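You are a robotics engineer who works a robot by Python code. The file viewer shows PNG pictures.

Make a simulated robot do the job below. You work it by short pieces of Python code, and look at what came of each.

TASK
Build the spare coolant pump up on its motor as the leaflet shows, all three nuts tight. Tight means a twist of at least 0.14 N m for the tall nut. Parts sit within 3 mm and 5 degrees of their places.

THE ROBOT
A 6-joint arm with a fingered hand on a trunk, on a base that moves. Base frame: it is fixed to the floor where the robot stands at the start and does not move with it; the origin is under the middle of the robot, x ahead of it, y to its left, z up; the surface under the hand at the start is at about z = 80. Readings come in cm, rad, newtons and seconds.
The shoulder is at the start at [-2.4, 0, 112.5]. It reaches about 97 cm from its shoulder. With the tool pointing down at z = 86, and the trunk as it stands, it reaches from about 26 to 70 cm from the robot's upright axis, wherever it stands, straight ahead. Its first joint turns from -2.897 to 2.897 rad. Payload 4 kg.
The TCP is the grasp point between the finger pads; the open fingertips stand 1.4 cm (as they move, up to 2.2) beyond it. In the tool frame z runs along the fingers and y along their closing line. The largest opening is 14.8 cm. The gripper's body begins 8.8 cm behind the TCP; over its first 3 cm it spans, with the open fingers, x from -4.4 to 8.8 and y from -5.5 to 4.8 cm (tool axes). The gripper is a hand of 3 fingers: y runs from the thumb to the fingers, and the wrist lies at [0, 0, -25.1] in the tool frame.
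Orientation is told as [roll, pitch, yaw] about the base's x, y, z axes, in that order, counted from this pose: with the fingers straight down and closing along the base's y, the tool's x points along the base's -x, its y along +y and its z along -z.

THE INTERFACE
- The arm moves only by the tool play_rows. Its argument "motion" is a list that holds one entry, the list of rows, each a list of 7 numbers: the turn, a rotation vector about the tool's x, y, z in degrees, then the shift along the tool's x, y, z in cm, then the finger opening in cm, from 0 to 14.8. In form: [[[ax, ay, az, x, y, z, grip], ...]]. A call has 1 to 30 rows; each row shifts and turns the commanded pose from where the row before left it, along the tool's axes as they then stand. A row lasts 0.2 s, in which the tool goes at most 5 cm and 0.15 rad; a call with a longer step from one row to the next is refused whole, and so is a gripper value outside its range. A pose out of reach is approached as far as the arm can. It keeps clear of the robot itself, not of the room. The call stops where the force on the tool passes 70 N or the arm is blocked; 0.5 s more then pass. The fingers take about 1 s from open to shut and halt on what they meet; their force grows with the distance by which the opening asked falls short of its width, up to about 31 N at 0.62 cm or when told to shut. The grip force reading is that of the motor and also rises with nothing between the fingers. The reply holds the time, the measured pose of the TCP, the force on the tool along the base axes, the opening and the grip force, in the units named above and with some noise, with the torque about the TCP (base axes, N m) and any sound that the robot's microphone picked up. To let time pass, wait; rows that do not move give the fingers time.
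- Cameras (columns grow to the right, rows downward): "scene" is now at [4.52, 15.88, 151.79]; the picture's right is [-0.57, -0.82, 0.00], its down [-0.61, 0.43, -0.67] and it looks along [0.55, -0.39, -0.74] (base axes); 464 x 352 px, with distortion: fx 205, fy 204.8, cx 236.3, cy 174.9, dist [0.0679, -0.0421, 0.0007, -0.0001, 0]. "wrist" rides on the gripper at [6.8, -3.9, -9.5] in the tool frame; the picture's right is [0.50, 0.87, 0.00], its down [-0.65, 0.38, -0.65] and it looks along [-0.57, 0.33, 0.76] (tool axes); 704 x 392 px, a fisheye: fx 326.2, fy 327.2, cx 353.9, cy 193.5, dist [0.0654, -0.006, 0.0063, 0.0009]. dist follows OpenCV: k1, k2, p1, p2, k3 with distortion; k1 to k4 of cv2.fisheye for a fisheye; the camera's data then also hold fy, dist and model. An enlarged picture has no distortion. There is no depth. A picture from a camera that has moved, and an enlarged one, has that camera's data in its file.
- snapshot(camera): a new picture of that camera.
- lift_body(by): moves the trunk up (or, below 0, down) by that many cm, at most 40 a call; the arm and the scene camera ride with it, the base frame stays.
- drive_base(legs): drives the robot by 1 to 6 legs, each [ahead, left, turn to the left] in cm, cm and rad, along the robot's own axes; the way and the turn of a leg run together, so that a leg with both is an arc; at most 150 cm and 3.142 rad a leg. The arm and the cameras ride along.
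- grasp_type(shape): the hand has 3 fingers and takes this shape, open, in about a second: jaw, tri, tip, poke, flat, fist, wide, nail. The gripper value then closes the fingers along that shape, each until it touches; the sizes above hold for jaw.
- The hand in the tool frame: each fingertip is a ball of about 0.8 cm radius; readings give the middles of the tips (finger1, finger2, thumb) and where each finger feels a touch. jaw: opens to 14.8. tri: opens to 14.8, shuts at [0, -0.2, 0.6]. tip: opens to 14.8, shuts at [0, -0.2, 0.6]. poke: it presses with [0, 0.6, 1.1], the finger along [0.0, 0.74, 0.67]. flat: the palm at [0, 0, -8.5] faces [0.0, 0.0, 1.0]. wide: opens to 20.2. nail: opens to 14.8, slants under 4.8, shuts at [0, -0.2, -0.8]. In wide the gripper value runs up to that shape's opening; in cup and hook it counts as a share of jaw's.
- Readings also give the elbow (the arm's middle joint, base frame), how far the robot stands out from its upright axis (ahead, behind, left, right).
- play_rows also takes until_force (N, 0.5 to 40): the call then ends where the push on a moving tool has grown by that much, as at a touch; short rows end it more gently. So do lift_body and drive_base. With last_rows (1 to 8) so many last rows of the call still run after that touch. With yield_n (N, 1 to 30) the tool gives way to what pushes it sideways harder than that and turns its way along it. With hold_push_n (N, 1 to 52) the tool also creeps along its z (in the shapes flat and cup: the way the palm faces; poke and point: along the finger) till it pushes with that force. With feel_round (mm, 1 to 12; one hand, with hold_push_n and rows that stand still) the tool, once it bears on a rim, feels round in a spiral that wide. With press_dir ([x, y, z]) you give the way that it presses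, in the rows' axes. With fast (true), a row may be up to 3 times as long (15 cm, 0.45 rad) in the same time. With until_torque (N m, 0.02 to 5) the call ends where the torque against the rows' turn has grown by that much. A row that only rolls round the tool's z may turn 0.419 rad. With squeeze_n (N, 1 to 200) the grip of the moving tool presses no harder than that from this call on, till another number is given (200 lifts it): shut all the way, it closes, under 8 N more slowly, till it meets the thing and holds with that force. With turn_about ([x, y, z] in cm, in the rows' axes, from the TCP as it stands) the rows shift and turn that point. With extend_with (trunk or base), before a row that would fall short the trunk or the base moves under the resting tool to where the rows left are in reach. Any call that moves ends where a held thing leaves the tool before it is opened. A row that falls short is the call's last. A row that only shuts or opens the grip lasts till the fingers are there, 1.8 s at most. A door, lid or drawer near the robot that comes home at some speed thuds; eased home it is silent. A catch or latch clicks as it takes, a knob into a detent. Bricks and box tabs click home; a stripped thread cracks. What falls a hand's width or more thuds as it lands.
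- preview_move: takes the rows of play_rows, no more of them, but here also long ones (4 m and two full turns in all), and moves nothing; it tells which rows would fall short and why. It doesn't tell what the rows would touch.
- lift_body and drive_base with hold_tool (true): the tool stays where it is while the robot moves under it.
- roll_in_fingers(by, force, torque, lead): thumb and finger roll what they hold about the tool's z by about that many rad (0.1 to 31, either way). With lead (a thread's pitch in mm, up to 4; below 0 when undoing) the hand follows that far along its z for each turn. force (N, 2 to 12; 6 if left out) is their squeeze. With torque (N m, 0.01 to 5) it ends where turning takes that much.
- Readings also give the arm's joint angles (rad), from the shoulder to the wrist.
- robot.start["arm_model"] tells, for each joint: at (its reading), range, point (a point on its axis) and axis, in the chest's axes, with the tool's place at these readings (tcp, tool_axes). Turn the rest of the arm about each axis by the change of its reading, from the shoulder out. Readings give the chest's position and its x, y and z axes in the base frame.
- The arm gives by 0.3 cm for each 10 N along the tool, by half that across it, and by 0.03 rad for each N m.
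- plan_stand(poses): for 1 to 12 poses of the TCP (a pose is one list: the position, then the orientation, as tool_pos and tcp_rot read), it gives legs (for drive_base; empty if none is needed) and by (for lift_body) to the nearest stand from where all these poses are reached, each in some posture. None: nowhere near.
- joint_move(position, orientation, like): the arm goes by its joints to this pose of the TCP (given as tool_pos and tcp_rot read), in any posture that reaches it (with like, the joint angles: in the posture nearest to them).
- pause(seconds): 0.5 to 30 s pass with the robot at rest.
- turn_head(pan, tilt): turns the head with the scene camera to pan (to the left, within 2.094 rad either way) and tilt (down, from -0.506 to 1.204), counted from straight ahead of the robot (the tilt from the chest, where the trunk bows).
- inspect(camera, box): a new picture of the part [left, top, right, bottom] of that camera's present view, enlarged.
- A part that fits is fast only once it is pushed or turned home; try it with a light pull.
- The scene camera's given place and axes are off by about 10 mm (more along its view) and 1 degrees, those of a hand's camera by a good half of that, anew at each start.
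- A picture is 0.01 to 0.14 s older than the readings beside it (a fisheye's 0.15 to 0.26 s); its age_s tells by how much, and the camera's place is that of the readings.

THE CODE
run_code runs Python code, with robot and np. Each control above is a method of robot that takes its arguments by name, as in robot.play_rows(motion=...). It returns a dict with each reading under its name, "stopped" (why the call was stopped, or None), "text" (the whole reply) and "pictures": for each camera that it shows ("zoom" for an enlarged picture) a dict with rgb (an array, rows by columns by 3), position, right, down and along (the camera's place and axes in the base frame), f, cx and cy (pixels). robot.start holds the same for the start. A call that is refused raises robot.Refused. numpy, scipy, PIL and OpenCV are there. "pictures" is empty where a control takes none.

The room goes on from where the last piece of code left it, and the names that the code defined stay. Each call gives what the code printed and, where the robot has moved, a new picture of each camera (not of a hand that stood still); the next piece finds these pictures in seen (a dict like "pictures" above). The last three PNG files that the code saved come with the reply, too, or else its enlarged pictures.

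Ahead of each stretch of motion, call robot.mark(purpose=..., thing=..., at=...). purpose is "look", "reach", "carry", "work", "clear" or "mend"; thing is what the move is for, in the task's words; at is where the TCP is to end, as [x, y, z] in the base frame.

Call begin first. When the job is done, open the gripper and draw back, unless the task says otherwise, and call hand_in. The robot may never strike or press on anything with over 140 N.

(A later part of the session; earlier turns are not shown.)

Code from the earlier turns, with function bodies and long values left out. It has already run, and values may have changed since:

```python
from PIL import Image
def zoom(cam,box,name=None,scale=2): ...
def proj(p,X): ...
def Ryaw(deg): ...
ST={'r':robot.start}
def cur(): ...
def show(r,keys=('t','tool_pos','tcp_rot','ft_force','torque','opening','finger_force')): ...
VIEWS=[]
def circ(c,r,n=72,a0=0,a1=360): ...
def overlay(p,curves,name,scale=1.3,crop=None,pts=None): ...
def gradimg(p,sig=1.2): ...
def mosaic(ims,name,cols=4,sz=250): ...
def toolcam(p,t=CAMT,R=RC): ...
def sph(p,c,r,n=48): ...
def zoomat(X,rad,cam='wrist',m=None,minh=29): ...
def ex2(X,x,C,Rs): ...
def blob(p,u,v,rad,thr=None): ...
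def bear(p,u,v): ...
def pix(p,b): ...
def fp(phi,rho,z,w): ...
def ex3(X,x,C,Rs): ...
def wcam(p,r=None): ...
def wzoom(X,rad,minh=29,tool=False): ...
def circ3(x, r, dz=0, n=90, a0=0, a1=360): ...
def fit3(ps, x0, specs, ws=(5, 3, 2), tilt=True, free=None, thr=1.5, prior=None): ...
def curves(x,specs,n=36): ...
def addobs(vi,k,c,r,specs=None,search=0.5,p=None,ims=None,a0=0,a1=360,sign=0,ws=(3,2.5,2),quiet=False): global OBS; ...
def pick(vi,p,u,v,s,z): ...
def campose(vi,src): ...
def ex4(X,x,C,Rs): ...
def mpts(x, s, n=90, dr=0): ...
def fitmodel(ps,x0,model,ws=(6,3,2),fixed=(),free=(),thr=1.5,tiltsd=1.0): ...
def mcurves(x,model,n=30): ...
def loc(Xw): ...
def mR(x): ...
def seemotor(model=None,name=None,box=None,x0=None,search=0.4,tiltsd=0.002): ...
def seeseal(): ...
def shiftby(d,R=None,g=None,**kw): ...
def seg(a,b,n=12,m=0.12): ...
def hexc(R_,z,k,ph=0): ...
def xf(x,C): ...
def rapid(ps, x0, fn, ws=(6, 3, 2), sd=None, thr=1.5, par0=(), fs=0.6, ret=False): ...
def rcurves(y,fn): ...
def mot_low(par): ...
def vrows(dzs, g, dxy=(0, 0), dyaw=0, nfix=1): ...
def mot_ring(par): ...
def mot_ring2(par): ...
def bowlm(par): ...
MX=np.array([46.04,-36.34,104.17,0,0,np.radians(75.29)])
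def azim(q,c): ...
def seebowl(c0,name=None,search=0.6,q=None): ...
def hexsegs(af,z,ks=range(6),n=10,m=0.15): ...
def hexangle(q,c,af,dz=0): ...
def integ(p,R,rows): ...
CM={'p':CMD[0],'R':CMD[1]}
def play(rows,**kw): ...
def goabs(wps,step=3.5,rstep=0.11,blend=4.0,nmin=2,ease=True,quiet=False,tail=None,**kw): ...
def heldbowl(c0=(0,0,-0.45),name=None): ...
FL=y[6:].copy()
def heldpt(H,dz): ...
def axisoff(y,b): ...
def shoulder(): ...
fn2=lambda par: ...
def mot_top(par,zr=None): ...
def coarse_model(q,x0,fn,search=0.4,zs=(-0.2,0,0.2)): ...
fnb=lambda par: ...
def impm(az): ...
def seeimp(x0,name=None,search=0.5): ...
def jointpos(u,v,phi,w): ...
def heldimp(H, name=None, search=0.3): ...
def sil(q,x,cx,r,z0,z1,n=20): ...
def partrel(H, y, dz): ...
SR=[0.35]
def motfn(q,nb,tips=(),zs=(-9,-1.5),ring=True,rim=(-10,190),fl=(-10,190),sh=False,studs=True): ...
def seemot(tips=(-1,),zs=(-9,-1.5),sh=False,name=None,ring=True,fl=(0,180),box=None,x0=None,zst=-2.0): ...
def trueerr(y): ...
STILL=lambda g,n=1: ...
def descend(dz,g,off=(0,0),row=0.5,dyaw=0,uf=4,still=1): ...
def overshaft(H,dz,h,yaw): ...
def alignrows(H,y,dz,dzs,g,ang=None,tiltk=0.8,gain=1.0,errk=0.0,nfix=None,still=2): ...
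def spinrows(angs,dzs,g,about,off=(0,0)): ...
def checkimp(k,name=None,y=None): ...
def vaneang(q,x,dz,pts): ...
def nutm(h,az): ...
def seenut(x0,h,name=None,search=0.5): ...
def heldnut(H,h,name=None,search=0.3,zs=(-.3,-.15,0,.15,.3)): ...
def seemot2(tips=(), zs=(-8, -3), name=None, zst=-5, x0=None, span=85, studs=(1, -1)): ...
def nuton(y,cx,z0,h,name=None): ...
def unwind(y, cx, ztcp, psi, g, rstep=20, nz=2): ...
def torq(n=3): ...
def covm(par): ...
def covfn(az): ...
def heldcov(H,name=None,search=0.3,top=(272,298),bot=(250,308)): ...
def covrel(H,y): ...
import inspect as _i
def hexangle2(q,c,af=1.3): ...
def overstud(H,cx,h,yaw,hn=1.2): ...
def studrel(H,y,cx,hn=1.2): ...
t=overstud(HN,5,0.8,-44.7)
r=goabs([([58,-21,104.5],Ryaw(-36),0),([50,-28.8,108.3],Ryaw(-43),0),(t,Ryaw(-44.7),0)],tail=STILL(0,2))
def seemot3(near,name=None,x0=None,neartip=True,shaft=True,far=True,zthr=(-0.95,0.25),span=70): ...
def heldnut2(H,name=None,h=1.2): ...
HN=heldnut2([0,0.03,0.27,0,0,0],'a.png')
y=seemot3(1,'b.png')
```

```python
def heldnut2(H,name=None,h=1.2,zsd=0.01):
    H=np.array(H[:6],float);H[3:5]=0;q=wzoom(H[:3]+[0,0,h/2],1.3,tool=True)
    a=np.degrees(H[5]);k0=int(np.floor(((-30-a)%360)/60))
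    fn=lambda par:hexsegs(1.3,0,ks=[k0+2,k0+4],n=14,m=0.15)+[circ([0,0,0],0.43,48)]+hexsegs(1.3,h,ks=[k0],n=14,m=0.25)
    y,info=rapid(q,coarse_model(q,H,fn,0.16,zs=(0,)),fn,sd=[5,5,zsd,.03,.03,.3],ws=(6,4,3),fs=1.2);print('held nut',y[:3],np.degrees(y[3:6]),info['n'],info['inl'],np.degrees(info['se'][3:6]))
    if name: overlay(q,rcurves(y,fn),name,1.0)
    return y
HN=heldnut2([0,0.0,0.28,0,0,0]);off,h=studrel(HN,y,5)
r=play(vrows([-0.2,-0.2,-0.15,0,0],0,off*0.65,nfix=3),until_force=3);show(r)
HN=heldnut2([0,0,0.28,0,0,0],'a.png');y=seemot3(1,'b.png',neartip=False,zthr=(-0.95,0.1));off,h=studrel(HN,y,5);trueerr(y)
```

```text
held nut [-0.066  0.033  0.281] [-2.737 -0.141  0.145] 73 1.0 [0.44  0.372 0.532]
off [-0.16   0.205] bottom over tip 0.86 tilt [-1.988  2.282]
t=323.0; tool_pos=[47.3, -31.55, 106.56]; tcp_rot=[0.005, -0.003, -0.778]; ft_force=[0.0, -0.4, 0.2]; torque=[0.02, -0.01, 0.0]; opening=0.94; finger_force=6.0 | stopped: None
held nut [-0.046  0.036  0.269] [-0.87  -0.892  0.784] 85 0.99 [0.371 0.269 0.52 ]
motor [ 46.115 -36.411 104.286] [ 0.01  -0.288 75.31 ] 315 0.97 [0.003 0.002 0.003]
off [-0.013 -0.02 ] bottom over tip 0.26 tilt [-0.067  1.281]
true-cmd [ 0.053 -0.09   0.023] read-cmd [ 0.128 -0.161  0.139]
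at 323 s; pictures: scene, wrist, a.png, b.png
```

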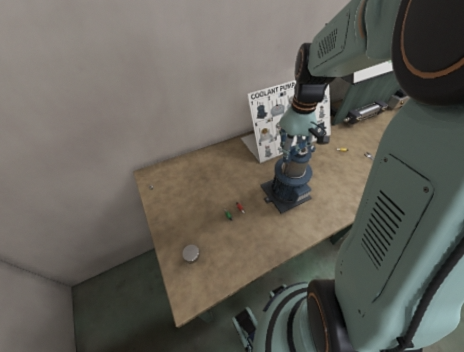

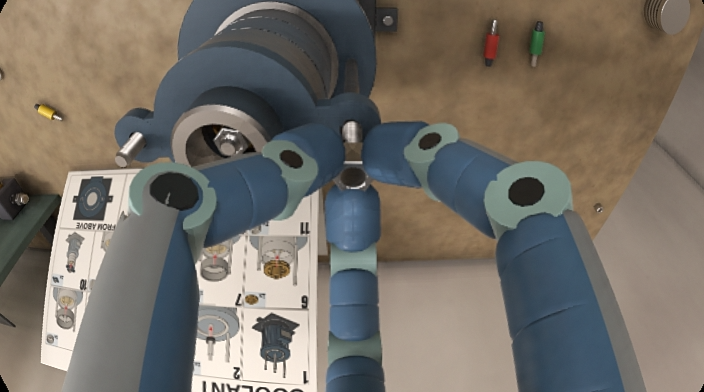

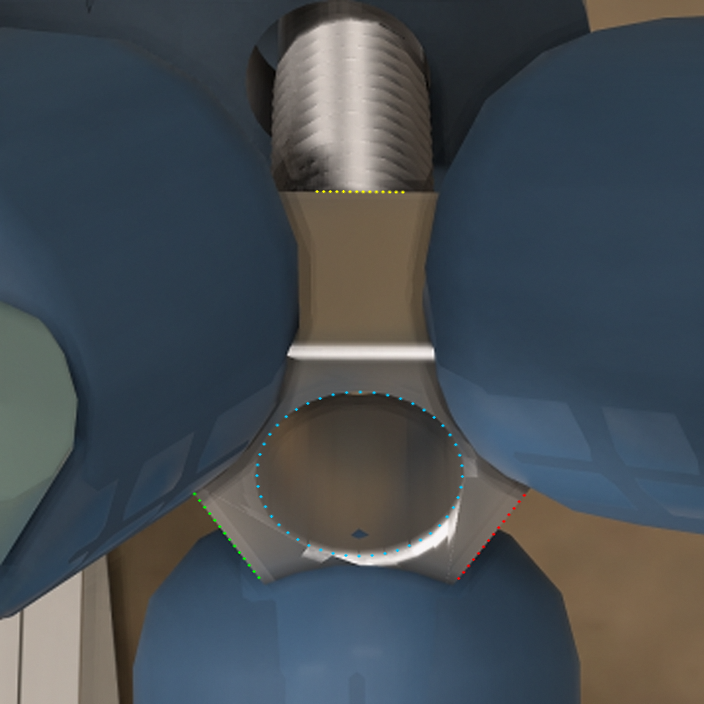

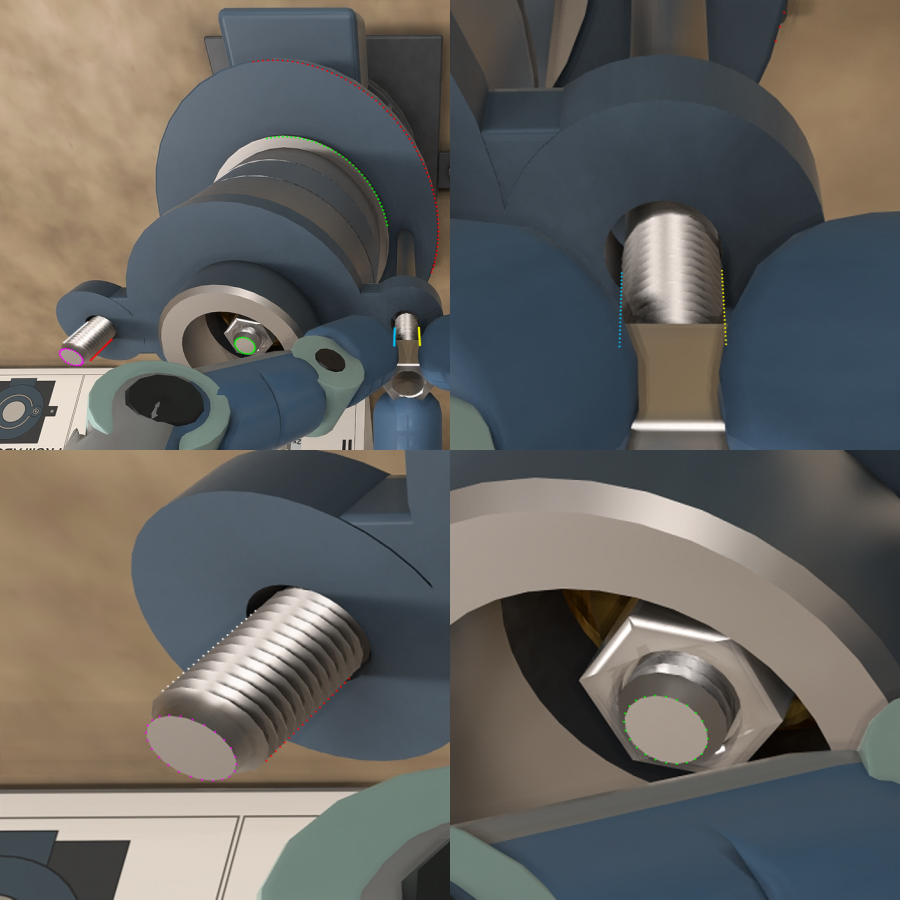

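```python
b=heldpt(HN,1.2)
angs=[0,0,0,0,-3,-6,-9,-12,-15,-15]
dzs=[-0.15,-0.15,-0.15,-0.2,-0.2,-0.2,-0.2,-0.2,-0.2,0]
r=play(spinrows(angs,dzs,0,b),until_force=2.5);show(r);print(r['fingertips'],r['touch'])
HN=heldnut2([0,0,0.25,0,0,0],'a.png',zsd=0.2);y=seemot3(1,'b.png',neartip=False,zthr=None);off,h=studrel(HN,y,5);trueerr(y)
zoom('scene',[280,138,316,174],'c.png',1.3)
```

```text
t=325.3; tool_pos=[47.1, -31.47, 105.13]; tcp_rot=[0.004, 0.003, -0.943]; ft_force=[0.6, -0.5, 1.1]; torque=[0.0, 0.0, -0.03]; opening=0.94; finger_force=6.2 | stopped: stopped in row 9: the force on the tool changed by as much as was asked; the commanded pose now lies on the row's line, as far along as the tool got
[[1.0, 0.68, 0.6], [-1.23, 0.72, 0.63], [0.05, -1.2, 0.65]] [[0.52, 0.41, 0.6], [-0.72, 0.49, 0.62], [-0.03, -0.62, 0.53]]
held nut [-0.079  0.081  0.308] [-0.097 -0.715  2.84 ] 83 0.99 [0.366 0.269 0.591]
motor [ 46.057 -36.405 103.963] [ 0.095  0.156 75.477] 127 0.93 [0.023 0.041 0.013]
off [ 0.086 -0.074] bottom over tip -0.89 tilt [0.343 0.739]
true-cmd [-0.017  0.065  0.207] read-cmd [0. 0. 0.]
at 325 s; pictures: scene, wrist, a.png, b.png, c.png
```

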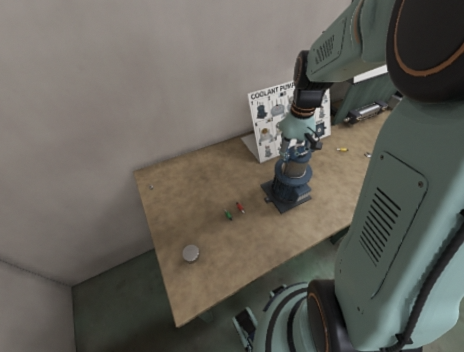

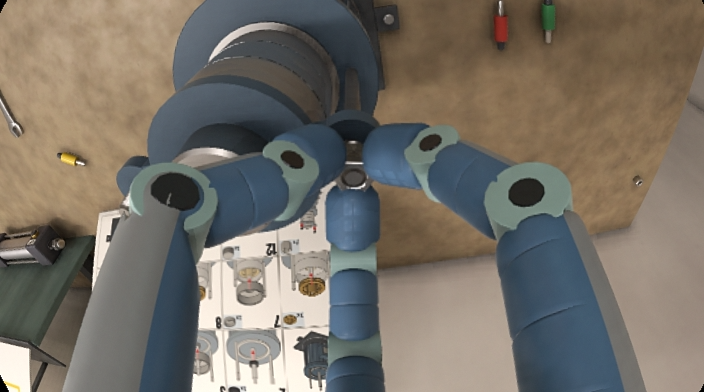

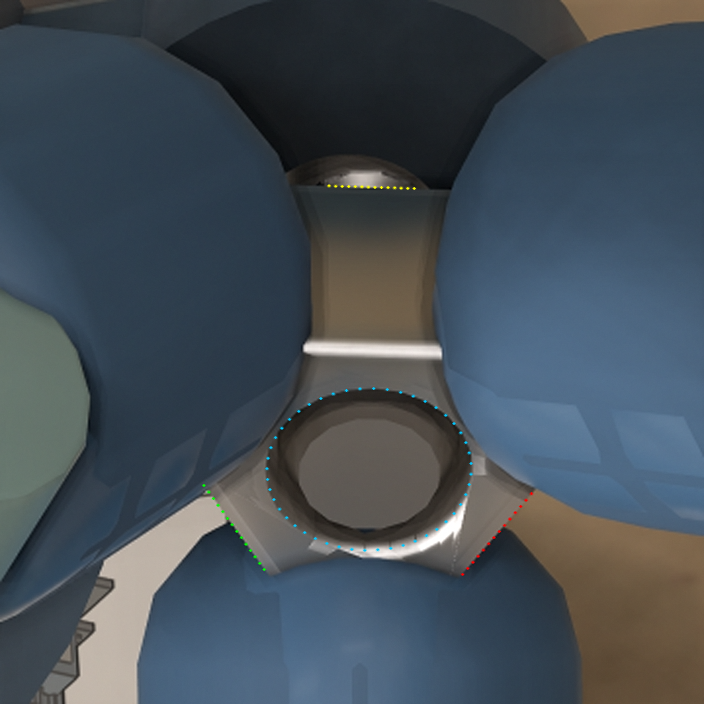

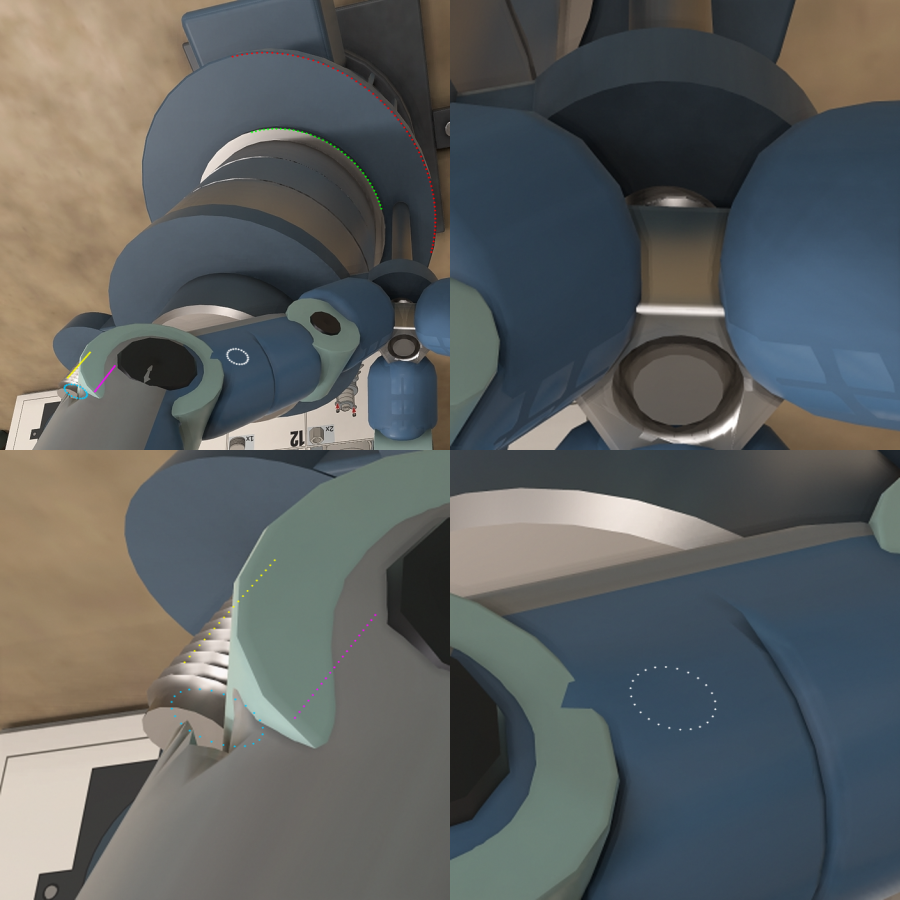

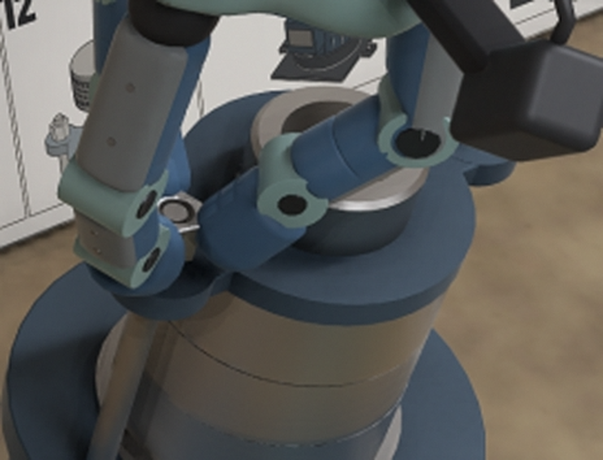

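```python
robot.mark(purpose='work',thing='small nut',at=[47.2,-31.5,104.8])
def roll(a,g,n=3): return [[0,0,a/n,0,0,0,g]]*n
def stroke(a=60,op=2.0,back=None):
    return [[0,0,0,0,0,0,0]]+roll(a,0)+[[0,0,0,0,0,0,op]]+roll(-(back or a),op)
t0=ST['r']['t']
rows=[[0,0,0,-0.03,0.03,0.02,0]]+roll(51,0)+[[0,0,0,0,0,0,2.0]]+roll(-60,2.0)+stroke()+stroke()+STILL(2.0,1)
r=play(rows,squeeze_n=8);show(r);print(r['t']-t0,r['fingertips'])
y=seemot3(1,'b.png',neartip=False,zthr=None,shaft=False);x=nuton(y,5,0.55,1.2,'a.png');p,R=cur();print(R.T@(x[:3]-p))
```

```text
t=333.5; tool_pos=[47.3, -31.36, 105.25]; tcp_rot=[0.006, -0.001, -0.787]; ft_force=[0.5, -0.5, -0.3]; torque=[0.02, 0.02, 0.03]; opening=2.0; finger_force=0.1 | stopped: None
8.199999999999989 [[1.64, 0.84, 0.53], [-1.61, 0.85, 0.64], [0.06, -1.75, 0.6]]
motor [ 46.331 -36.403 104.09 ] [ 0.562 -0.303 75.645] 136 0.93 [0.022 0.039 0.015]
nut top 0.382 angle 40.9 0.96
[-0.326  0.05   0.779]
at 334 s; pictures: scene, wrist, b.png, a.png
```

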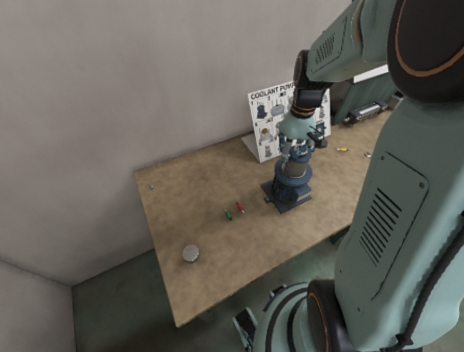

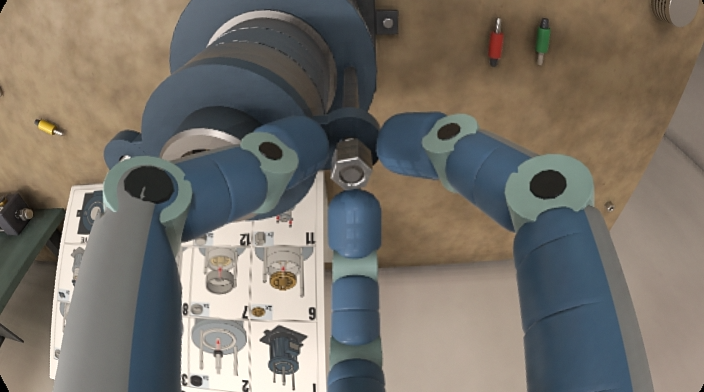

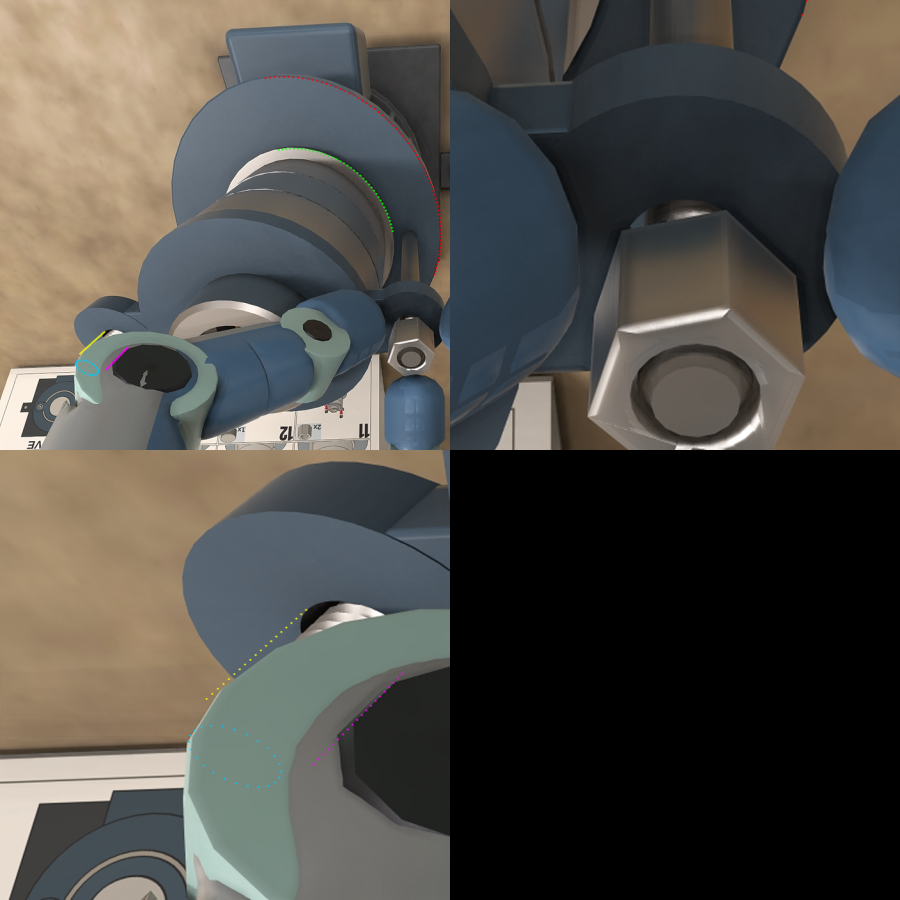

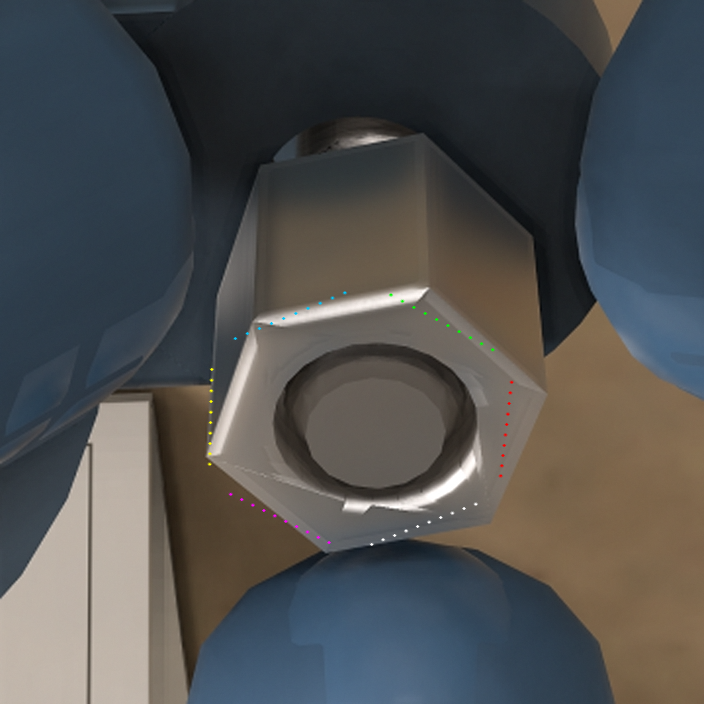

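```python
def nutstud(e0,name=None,ztip=104.71,search=0.3):
    # nut top and stud tip in the tool frame; e = how far the tip stands above the nut's top
    p,R=cur();zt=p[2]-ztip;c=np.array([0,0,zt+e0]);q=wzoom(c+[0,0,0.4],1.35,tool=True)
    x=coarse_model(q,np.r_[c,0,0,0],lambda par:[circ([0,0,0],0.43,48),circ([0,0,-e0],0.3,30)] if e0<0.15 else [circ([0,0,-e0],0.3,40),circ([0,0,0],0.43,20,-80,20)],search,zs=(0,))
    gx,gy=gradimg(q,1.5);best=(-1,)
    for a in np.arange(0,60,1.5):
      for dz in(-.1,-.05,0,.05,.1):
        xx=x.copy();xx[5]=np.radians(a);sc=0
        for C in hexsegs(1.3,dz)+hexsegs(1.3,1.2+dz,ks=[int(np.floor(((-30-a)%360)/60))]):
            uv=proj(q,xf(xx,C));t=uv[-1]-uv[0];n=np.array([t[1],-t[0]])/np.linalg.norm(t);i=np.round(uv).astype(int).clip(0,703)
            sc+=np.sqrt(np.minimum(np.linalg.norm(gx[i[:,1],i[:,0]]*n[0]+gy[i[:,1],i[:,0]]*n[1],axis=1),20)).sum()
        if sc>best[0]: best=(sc,xx,dz)
    x=best[1];x[2]+=best[2];e1=e0+best[2];a=np.degrees(x[5]);k0=int(np.floor(((-30-a)%360)/60))
    fn=lambda par:hexsegs(1.3,0,ks=[k0+2,k0+3,k0+4],n=12,m=0.15)+hexsegs(1.3,1.2,ks=[k0],n=12,m=.2)+[circ([0,0,0],0.43,40) if e0<0.12 else circ([0,0,0],0.43,24,-100,40),circ([0,0,-par[0]],0.3,40)]
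    y,info=rapid(q,x,fn,sd=[5,5,.06,.004,.004,.3,.2],ws=(9,6,4,3),fs=1.2,par0=(e1,))
    print('nut in tool',y[:3].round(3),'ang',round((np.degrees(y[5])+30)%60-30,1),'tip proud',round(y[6],3),'gap',round(0.51-y[6],3),info['inl'])
    if name: overlay(q,[xf(y,C) for C in fn(y[6:])],name,1.0)
    return y
ns=nutstud(0.06,'a.png')
```

```text
nut in tool [-0.142  0.029  0.545] ang -12.3 tip proud 0.061 gap 0.449 1.0
at 334 s; pictures: a.png
```

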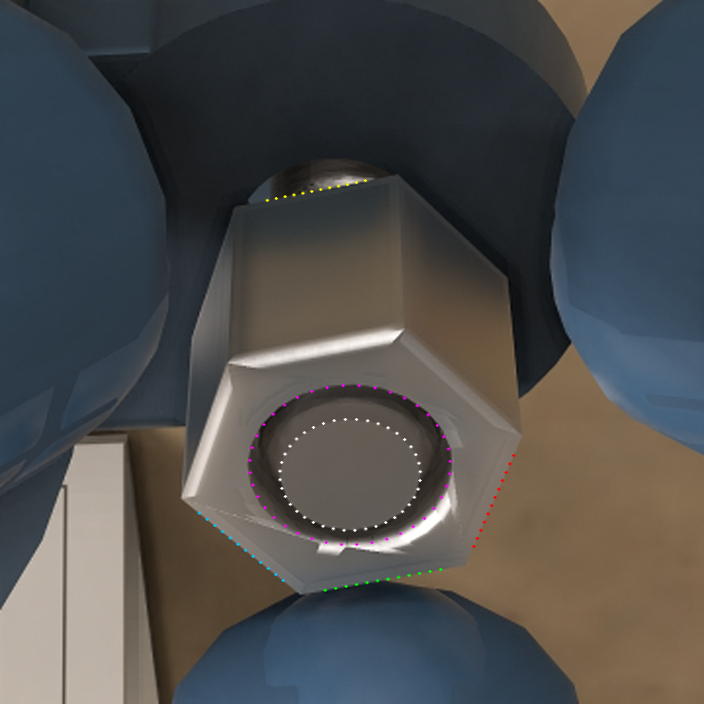

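```python
def runset(ns,n=3,a=60,ztop=0.45,op=2.0,gain=0.6,name=None):
    d=np.clip([ns[0]*gain,ns[1]*gain,(ns[2]-ztop)*0.7+0.03],-0.15,0.15)
    rows=[[0,0,0,d[0],d[1],d[2],op]]
    for i in range(n): rows+=stroke(a,op)
    r=play(rows+STILL(op,1),squeeze_n=8);show(r)
    return nutstud(ns[6]+n*a/360*0.125,name),r
for k in range(3):
    ns,r=runset(ns,name='a.png')
    if r['stopped'] or abs(ns[0])>0.35 or abs(ns[1])>0.35: break
```

```text
t=343.0; tool_pos=[47.24, -31.59, 105.08]; tcp_rot=[0.006, 0.001, -0.787]; ft_force=[-1.2, -0.5, -0.2]; torque=[-0.03, 0.0, 0.01]; opening=1.88; finger_force=0.0 | stopped: None
nut in tool [-0.027  0.077  0.427] ang -11.5 tip proud 0.124 gap 0.386 0.98
t=352.5; tool_pos=[47.4, -31.5, 104.94]; tcp_rot=[0.003, 0.002, -0.787]; ft_force=[1.3, -0.2, 0.5]; torque=[0.0, 0.01, -0.02]; opening=2.0; finger_force=0.0 | stopped: None
nut in tool [-0.085 -0.047  0.46 ] ang -10.0 tip proud 0.188 gap 0.322 1.0
t=361.1; tool_pos=[47.27, -31.58, 105.01]; tcp_rot=[0.003, 0.002, -0.787]; ft_force=[-0.9, 0.3, -0.2]; torque=[-0.02, -0.01, 0.02]; opening=2.01; finger_force=0.1 | stopped: None
nut in tool [0.034 0.032 0.531] ang -10.1 tip proud 0.25 gap 0.26 0.99
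at 361 s; pictures: scene, wrist, a.png
```

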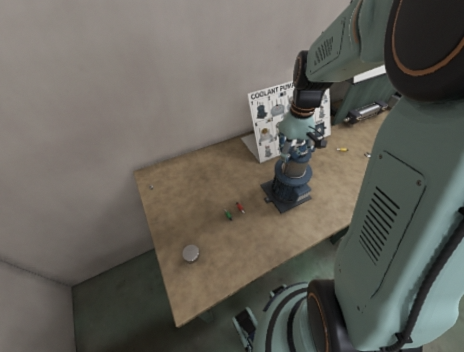

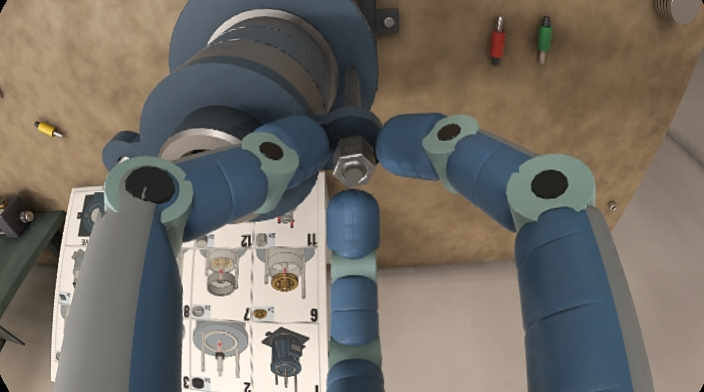

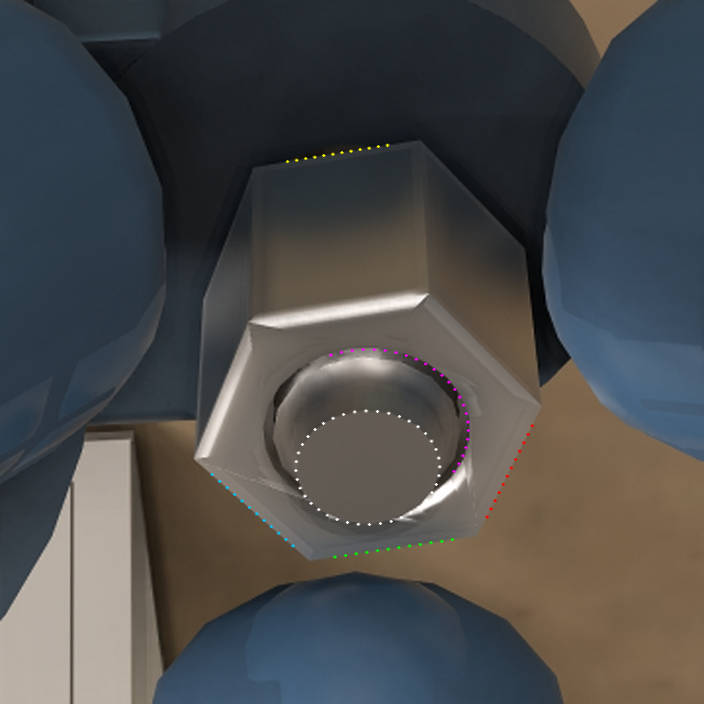

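```python
for k in range(3):
    ns,r=runset(ns,name='a.png');print(r['touch'],r['fingertips'])
    if r['stopped'] or abs(ns[0])>0.3 or abs(ns[1])>0.3 or any(t for t in r['touch']): break
zoom('scene',[280,138,316,174],'c.png',1.3)
```

```text
t=370.1; tool_pos=[47.46, -31.57, 104.98]; tcp_rot=[0.005, 0.005, -0.785]; ft_force=[-0.1, -0.6, -0.2]; torque=[0.01, 0.0, 0.02]; opening=1.88; finger_force=0.2 | stopped: None
nut in tool [ 0.011 -0.017  0.451] ang -11.1 tip proud 0.308 gap 0.202 0.98
Traceback (most recent call last):
  File "code140", line 3, in <module>
    ns,r=runset(ns,name='a.png');print(r['touch'],r['fingertips'])
                                       ~^^^^^^^^^
KeyError: 'touch'
at 370 s; pictures: scene, wrist, a.png
```

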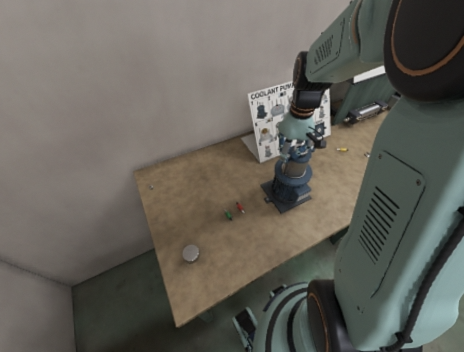

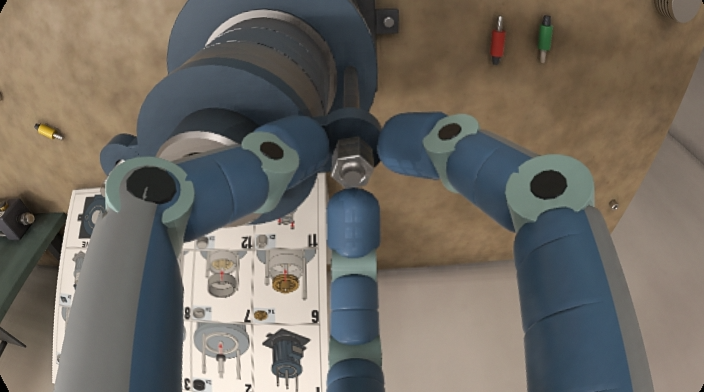

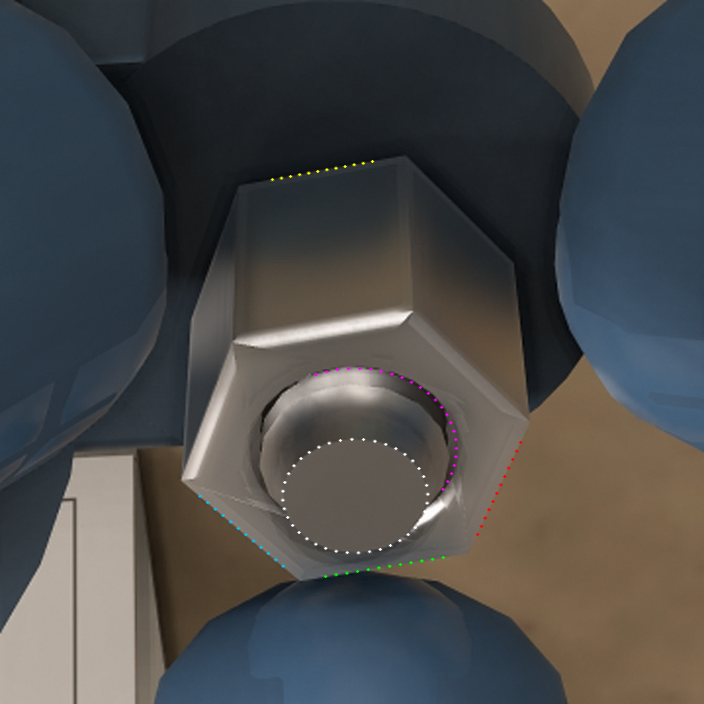

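```python
for k in range(2):
    ns,r=runset(ns,name='a.png');print(r.get('touch'),r['fingertips'])
    if r['stopped'] or abs(ns[0])>0.3 or abs(ns[1])>0.3 or r.get('touch'): break
zoom('scene',[280,138,316,174],'c.png',1.3)
```

```text
t=379.3; tool_pos=[47.37, -31.52, 104.9]; tcp_rot=[0.006, 0.005, -0.789]; ft_force=[0.2, -0.3, -0.2]; torque=[-0.04, 0.0, -0.01]; opening=1.91; finger_force=0.1 | stopped: None
nut in tool [-0.046  0.039  0.536] ang -10.4 tip proud 0.373 gap 0.137 0.99
None [[1.55, 0.87, 0.64], [-1.47, 0.89, 0.65], [0.06, -1.75, 0.6]]
t=388.3; tool_pos=[47.42, -31.5, 104.8]; tcp_rot=[-0.001, 0.004, -0.788]; ft_force=[-0.5, 0.0, -0.5]; torque=[-0.03, -0.03, -0.03]; opening=1.87; finger_force=0.0 | stopped: None
nut in tool [0.074 0.028 0.373] ang -14.7 tip proud 0.433 gap 0.077 0.96
None [[1.65, 0.83, 0.63], [-1.59, 0.91, 0.57], [0.01, -1.72, 0.6]]
at 388 s; pictures: scene, wrist, a.png, c.png
```

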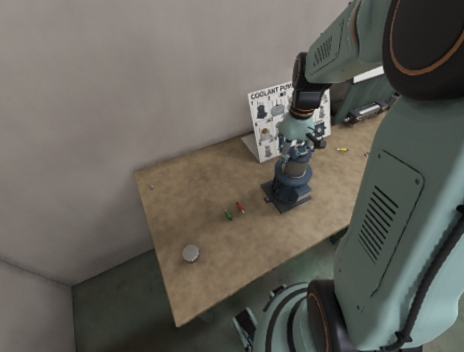

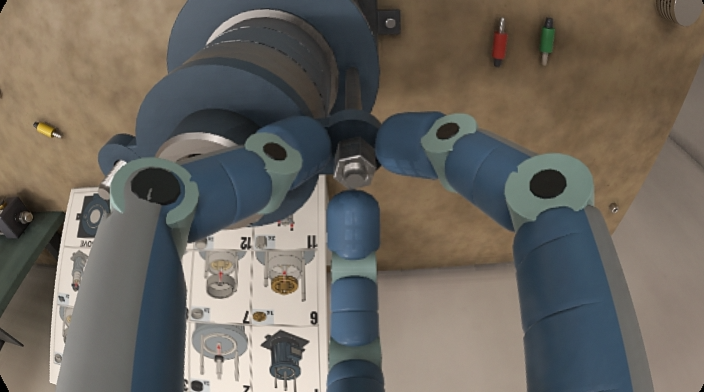

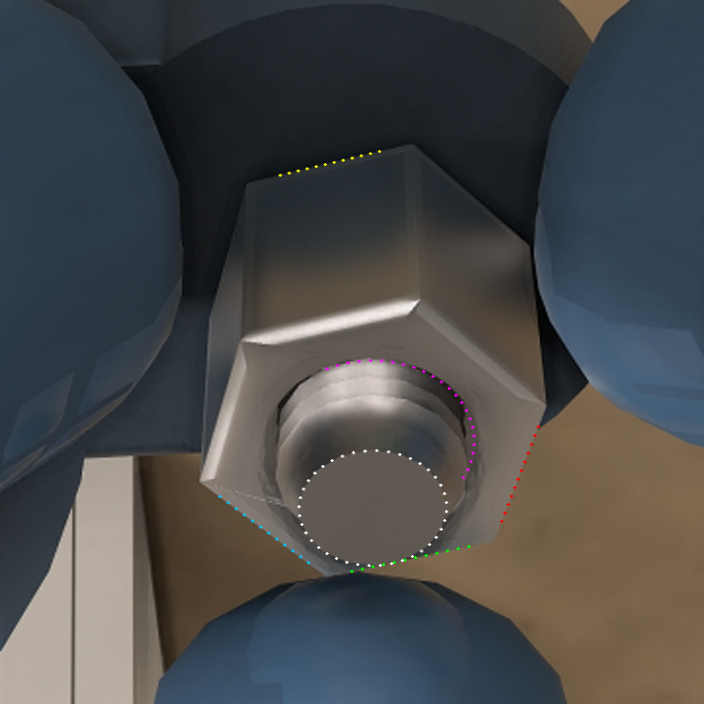

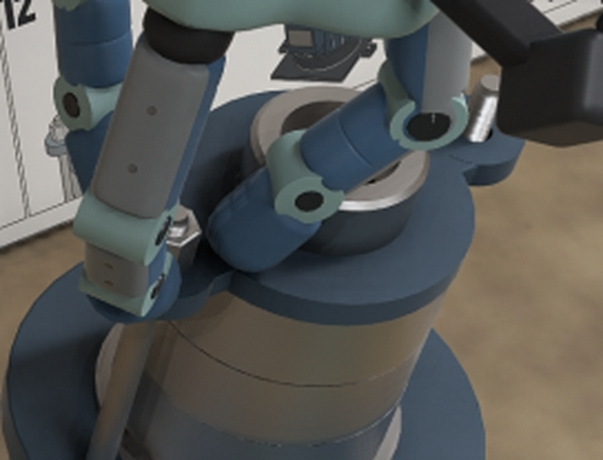

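```python
def tstroke(a=60,ut=0.15,n=4,pre=None):
    r=play((pre or [])+[[0,0,0,0,0,0,0]]+roll(a,0,n)+STILL(0,2),squeeze_n=20,until_torque=ut);show(r);print([l for l in r['text'].split('\n') if 'mean' in l or 'sound' in l or 'touch' in l]);return r
def back(yaw0,op=2.0):
    a=yaw0-np.degrees(np.arctan2(-CM['R'][1,0],-CM['R'][0,0]));n=max(1,int(np.ceil(abs(a)/22)))
    return [[0,0,0,0,0,0,op]]+roll(-a,op,n)
print(np.degrees(np.arctan2(-CM['R'][1,0],-CM['R'][0,0])))
pre=[]
for k in range(4):
    r=tstroke(pre=None) if k==0 else (play(back(-45),squeeze_n=20),tstroke())[1]
    if r['stopped'] or r['torque'][2]>0.07: break
ns=nutstud(0.5,'a.png')
```

```text
-45.02996789075961
t=390.9; tool_pos=[47.32, -31.53, 104.69]; tcp_rot=[-0.006, 0.004, -1.834]; ft_force=[-0.3, 1.5, -1.7]; torque=[0.01, 0.03, 0.04]; opening=0.8; finger_force=19.9 | stopped: None
['mean force: [-1.21, 1.1, -0.63]', 'touch: [[0.62, 0.48, 0.51], [-0.64, 0.38, 0.46], [0.09, -0.61, 0.69]]']
t=395.9; tool_pos=[47.29, -31.45, 104.66]; tcp_rot=[0.004, 0.0, -1.839]; ft_force=[-3.6, -1.2, 1.1]; torque=[-0.03, 0.04, 0.03]; opening=0.77; finger_force=20.1 | stopped: None
['mean force: [-2.39, -0.49, 0.1]', 'touch: [[0.54, 0.33, 0.57], [-0.63, 0.34, 0.64], [0.03, -0.62, 0.64]]']
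t=400.1; tool_pos=[47.22, -31.59, 104.84]; tcp_rot=[0.001, 0.004, -1.833]; ft_force=[-2.2, -0.7, -0.1]; torque=[0.0, 0.01, 0.01]; opening=0.68; finger_force=20.1 | stopped: None
['mean force: [-1.86, 0.24, 0.12]', 'touch: [[0.52, 0.35, 0.56], [-0.54, 0.24, 0.59], [0.02, -0.72, 0.6]]']
t=404.1; tool_pos=[47.32, -31.57, 105.17]; tcp_rot=[0.003, 0.001, -1.841]; ft_force=[-0.9, 0.6, 7.7]; torque=[-0.02, -0.03, 0.02]; opening=0.9; finger_force=19.6 | stopped: None
['mean force: [0.33, 0.11, 7.75]', 'touch: [[0.54, 0.28, 1.2], [-0.59, 0.12, 1.27], [0.08, -0.68, 1.14]]']
nut in tool [-0.148 -0.087  0.828] ang 17.0 tip proud 0.415 gap 0.095 0.95
at 404 s; pictures: scene, wrist, a.png
```

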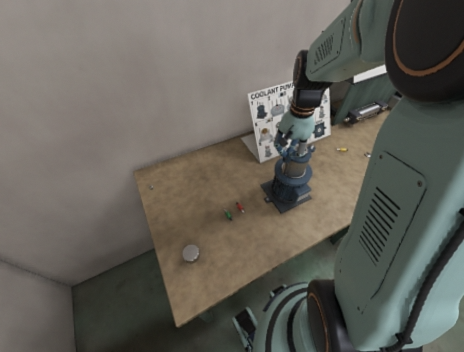

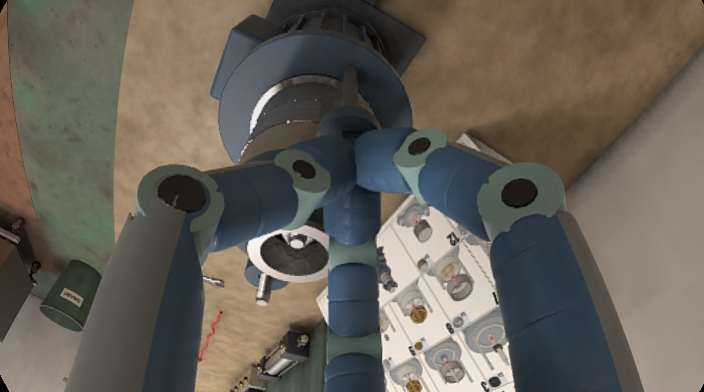

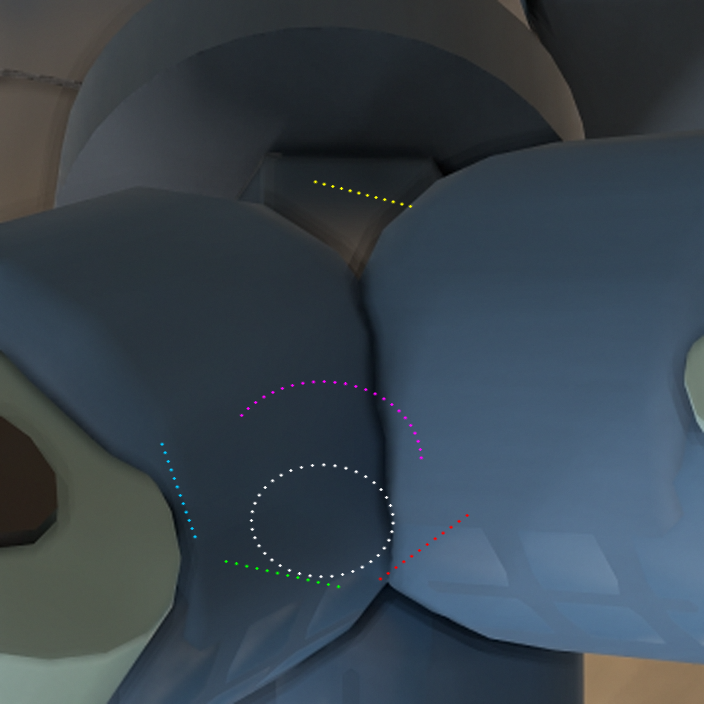

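```python
print(CM['p'])
robot.mark(purpose='work',thing='small nut',at=[47.3,-31.5,104.5])
r=play(back(-52,2.0)+STILL(2.0,1),squeeze_n=20);show(r);print(r.get('touch'),r['fingertips'])
ns=nutstud(0.5,'a.png')
zoom('scene',[280,138,316,174],'c.png',1.3)
```

```text
[ 47.298 -31.535 104.754]
t=406.4; tool_pos=[47.22, -31.57, 104.86]; tcp_rot=[0.005, 0.003, -0.905]; ft_force=[-0.1, 1.2, -0.4]; torque=[-0.01, 0.02, 0.01]; opening=2.14; finger_force=0.0 | stopped: None
None [[1.59, 0.87, 0.58], [-1.6, 0.88, 0.63], [-0.05, -1.82, 0.53]]
nut in tool [-0.002  0.09   0.554] ang -5.9 tip proud 0.522 gap -0.012 1.0
at 406 s; pictures: scene, wrist, a.png, c.png
```

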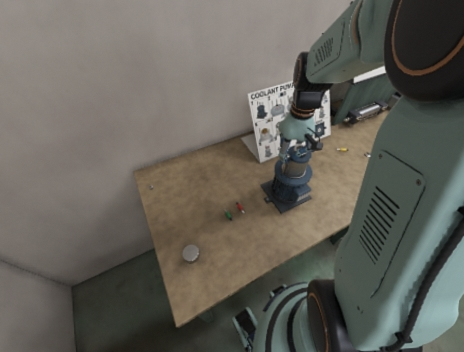

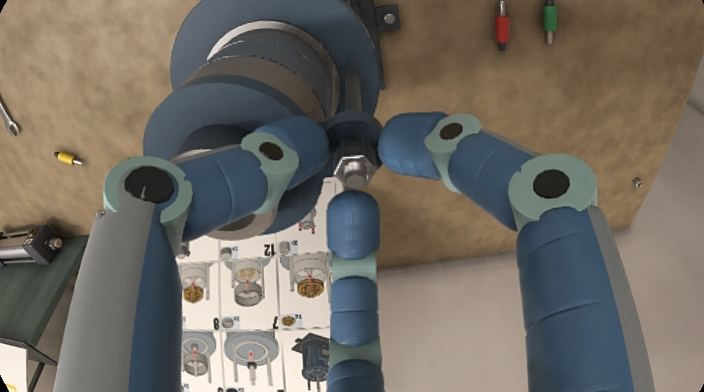

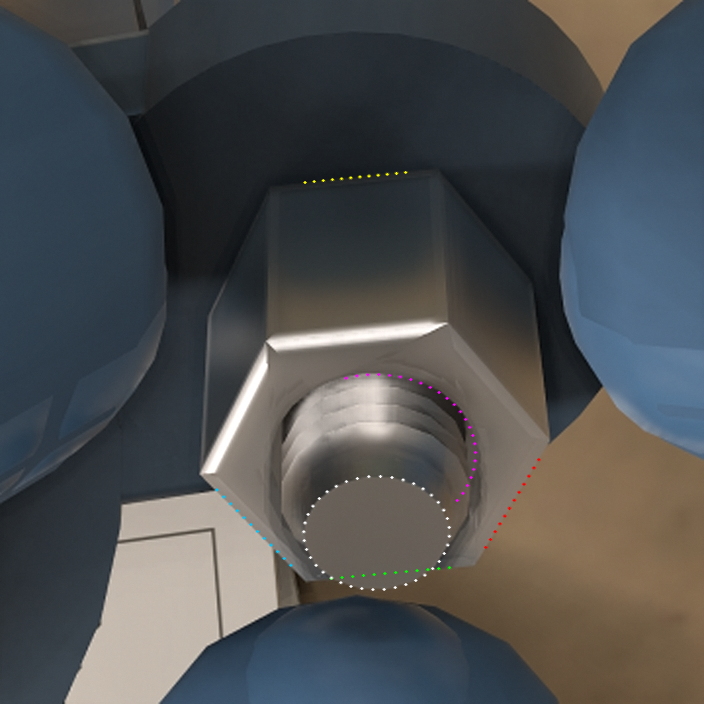

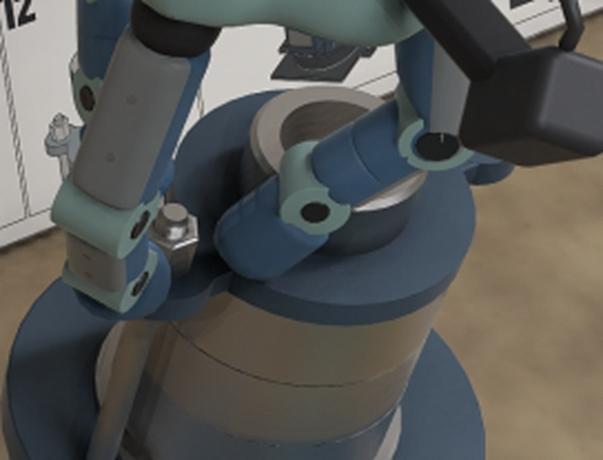

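```python
r=tstroke(46,0.15,4,pre=[[0,0,0,0,0.04,0.15,2.0],[0,0,0,0,0.02,0.14,2.0],[0,0,0,0,0,0,2.0]])
print(r['fingertips'])
```

```text
t=409.5; tool_pos=[47.37, -31.44, 104.48]; tcp_rot=[0.003, 0.002, -1.712]; ft_force=[0.1, 0.8, 0.5]; torque=[0.01, 0.0, 0.05]; opening=1.0; finger_force=19.7 | stopped: None
['mean force: [-0.18, -0.04, 0.07]', 'touch: [[0.62, 0.25, 0.57], [-0.62, 0.34, 0.45], [0.07, -0.76, 0.42]]']
[[1.09, 0.47, 0.51], [-1.02, 0.57, 0.62], [-0.04, -1.2, 0.57]]
at 410 s; pictures: scene, wrist
```

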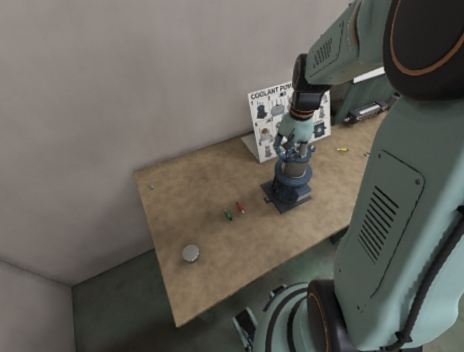

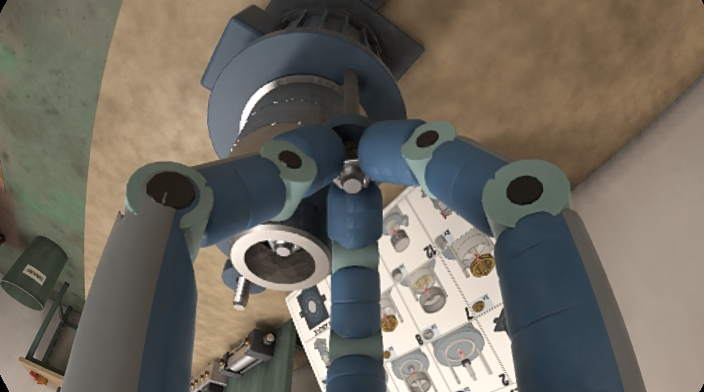

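```python
r=play(back(-50),squeeze_n=20);show(r);print(r.get('touch'))
ns=nutstud(0.54,'a.png')
r=tstroke(50,0.15,5);print(r['fingertips'])
```

```text
t=411.4; tool_pos=[47.27, -31.51, 104.63]; tcp_rot=[0.004, 0.004, -0.867]; ft_force=[-0.1, 1.1, -0.4]; torque=[-0.03, 0.01, -0.01]; opening=2.07; finger_force=0.1 | stopped: None
None
nut in tool [-0.056  0.023  0.357] ang -22.3 tip proud 0.45 gap 0.06 0.97
t=414.2; tool_pos=[47.28, -31.47, 104.43]; tcp_rot=[0.003, 0.002, -1.741]; ft_force=[0.5, 0.4, -0.1]; torque=[0.03, 0.0, 0.07]; opening=1.19; finger_force=19.6 | stopped: None
['mean force: [-0.02, -0.24, 0.02]', 'touch: [[0.56, 0.16, 0.56], [-0.49, 0.53, 0.56], [0.01, -0.72, 0.48]]']
[[1.04, 0.29, 0.48], [-0.91, 0.68, 0.49], [-0.03, -1.2, 0.54]]
at 414 s; pictures: scene, wrist, a.png
```

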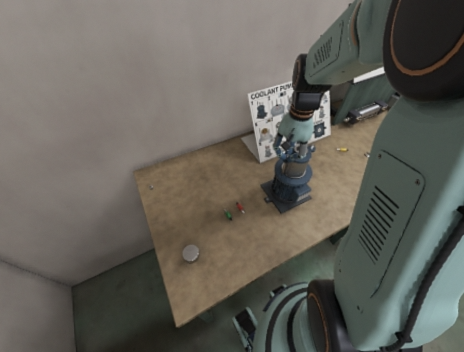

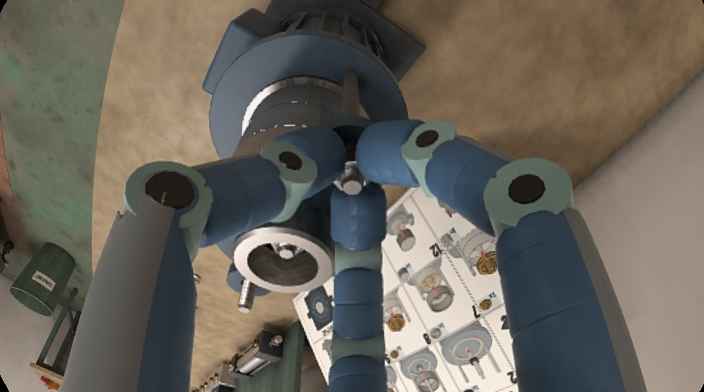

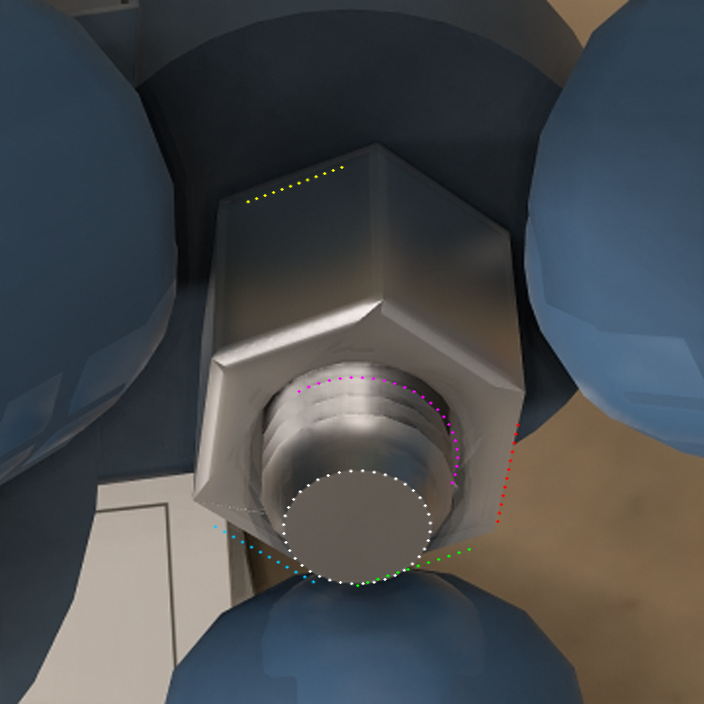

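```python
print(torq(3))
r=play(back(-60)+STILL(2.0,1),squeeze_n=20);show(r);print(r.get('touch'))
ns=nutstud(0.53,'a.png')
```

```text
(np.float64(-0.01), [0.06, 0.02, -0.11])
t=418.4; tool_pos=[47.35, -31.4, 104.48]; tcp_rot=[0.005, 0.004, -1.05]; ft_force=[0.5, -0.1, 0.1]; torque=[0.03, -0.01, 0.0]; opening=1.98; finger_force=0.2 | stopped: None
None
nut in tool [-0.053 -0.068  0.369] ang -25.5 tip proud 0.54 gap -0.03 1.0
at 418 s; pictures: scene, wrist, a.png
```

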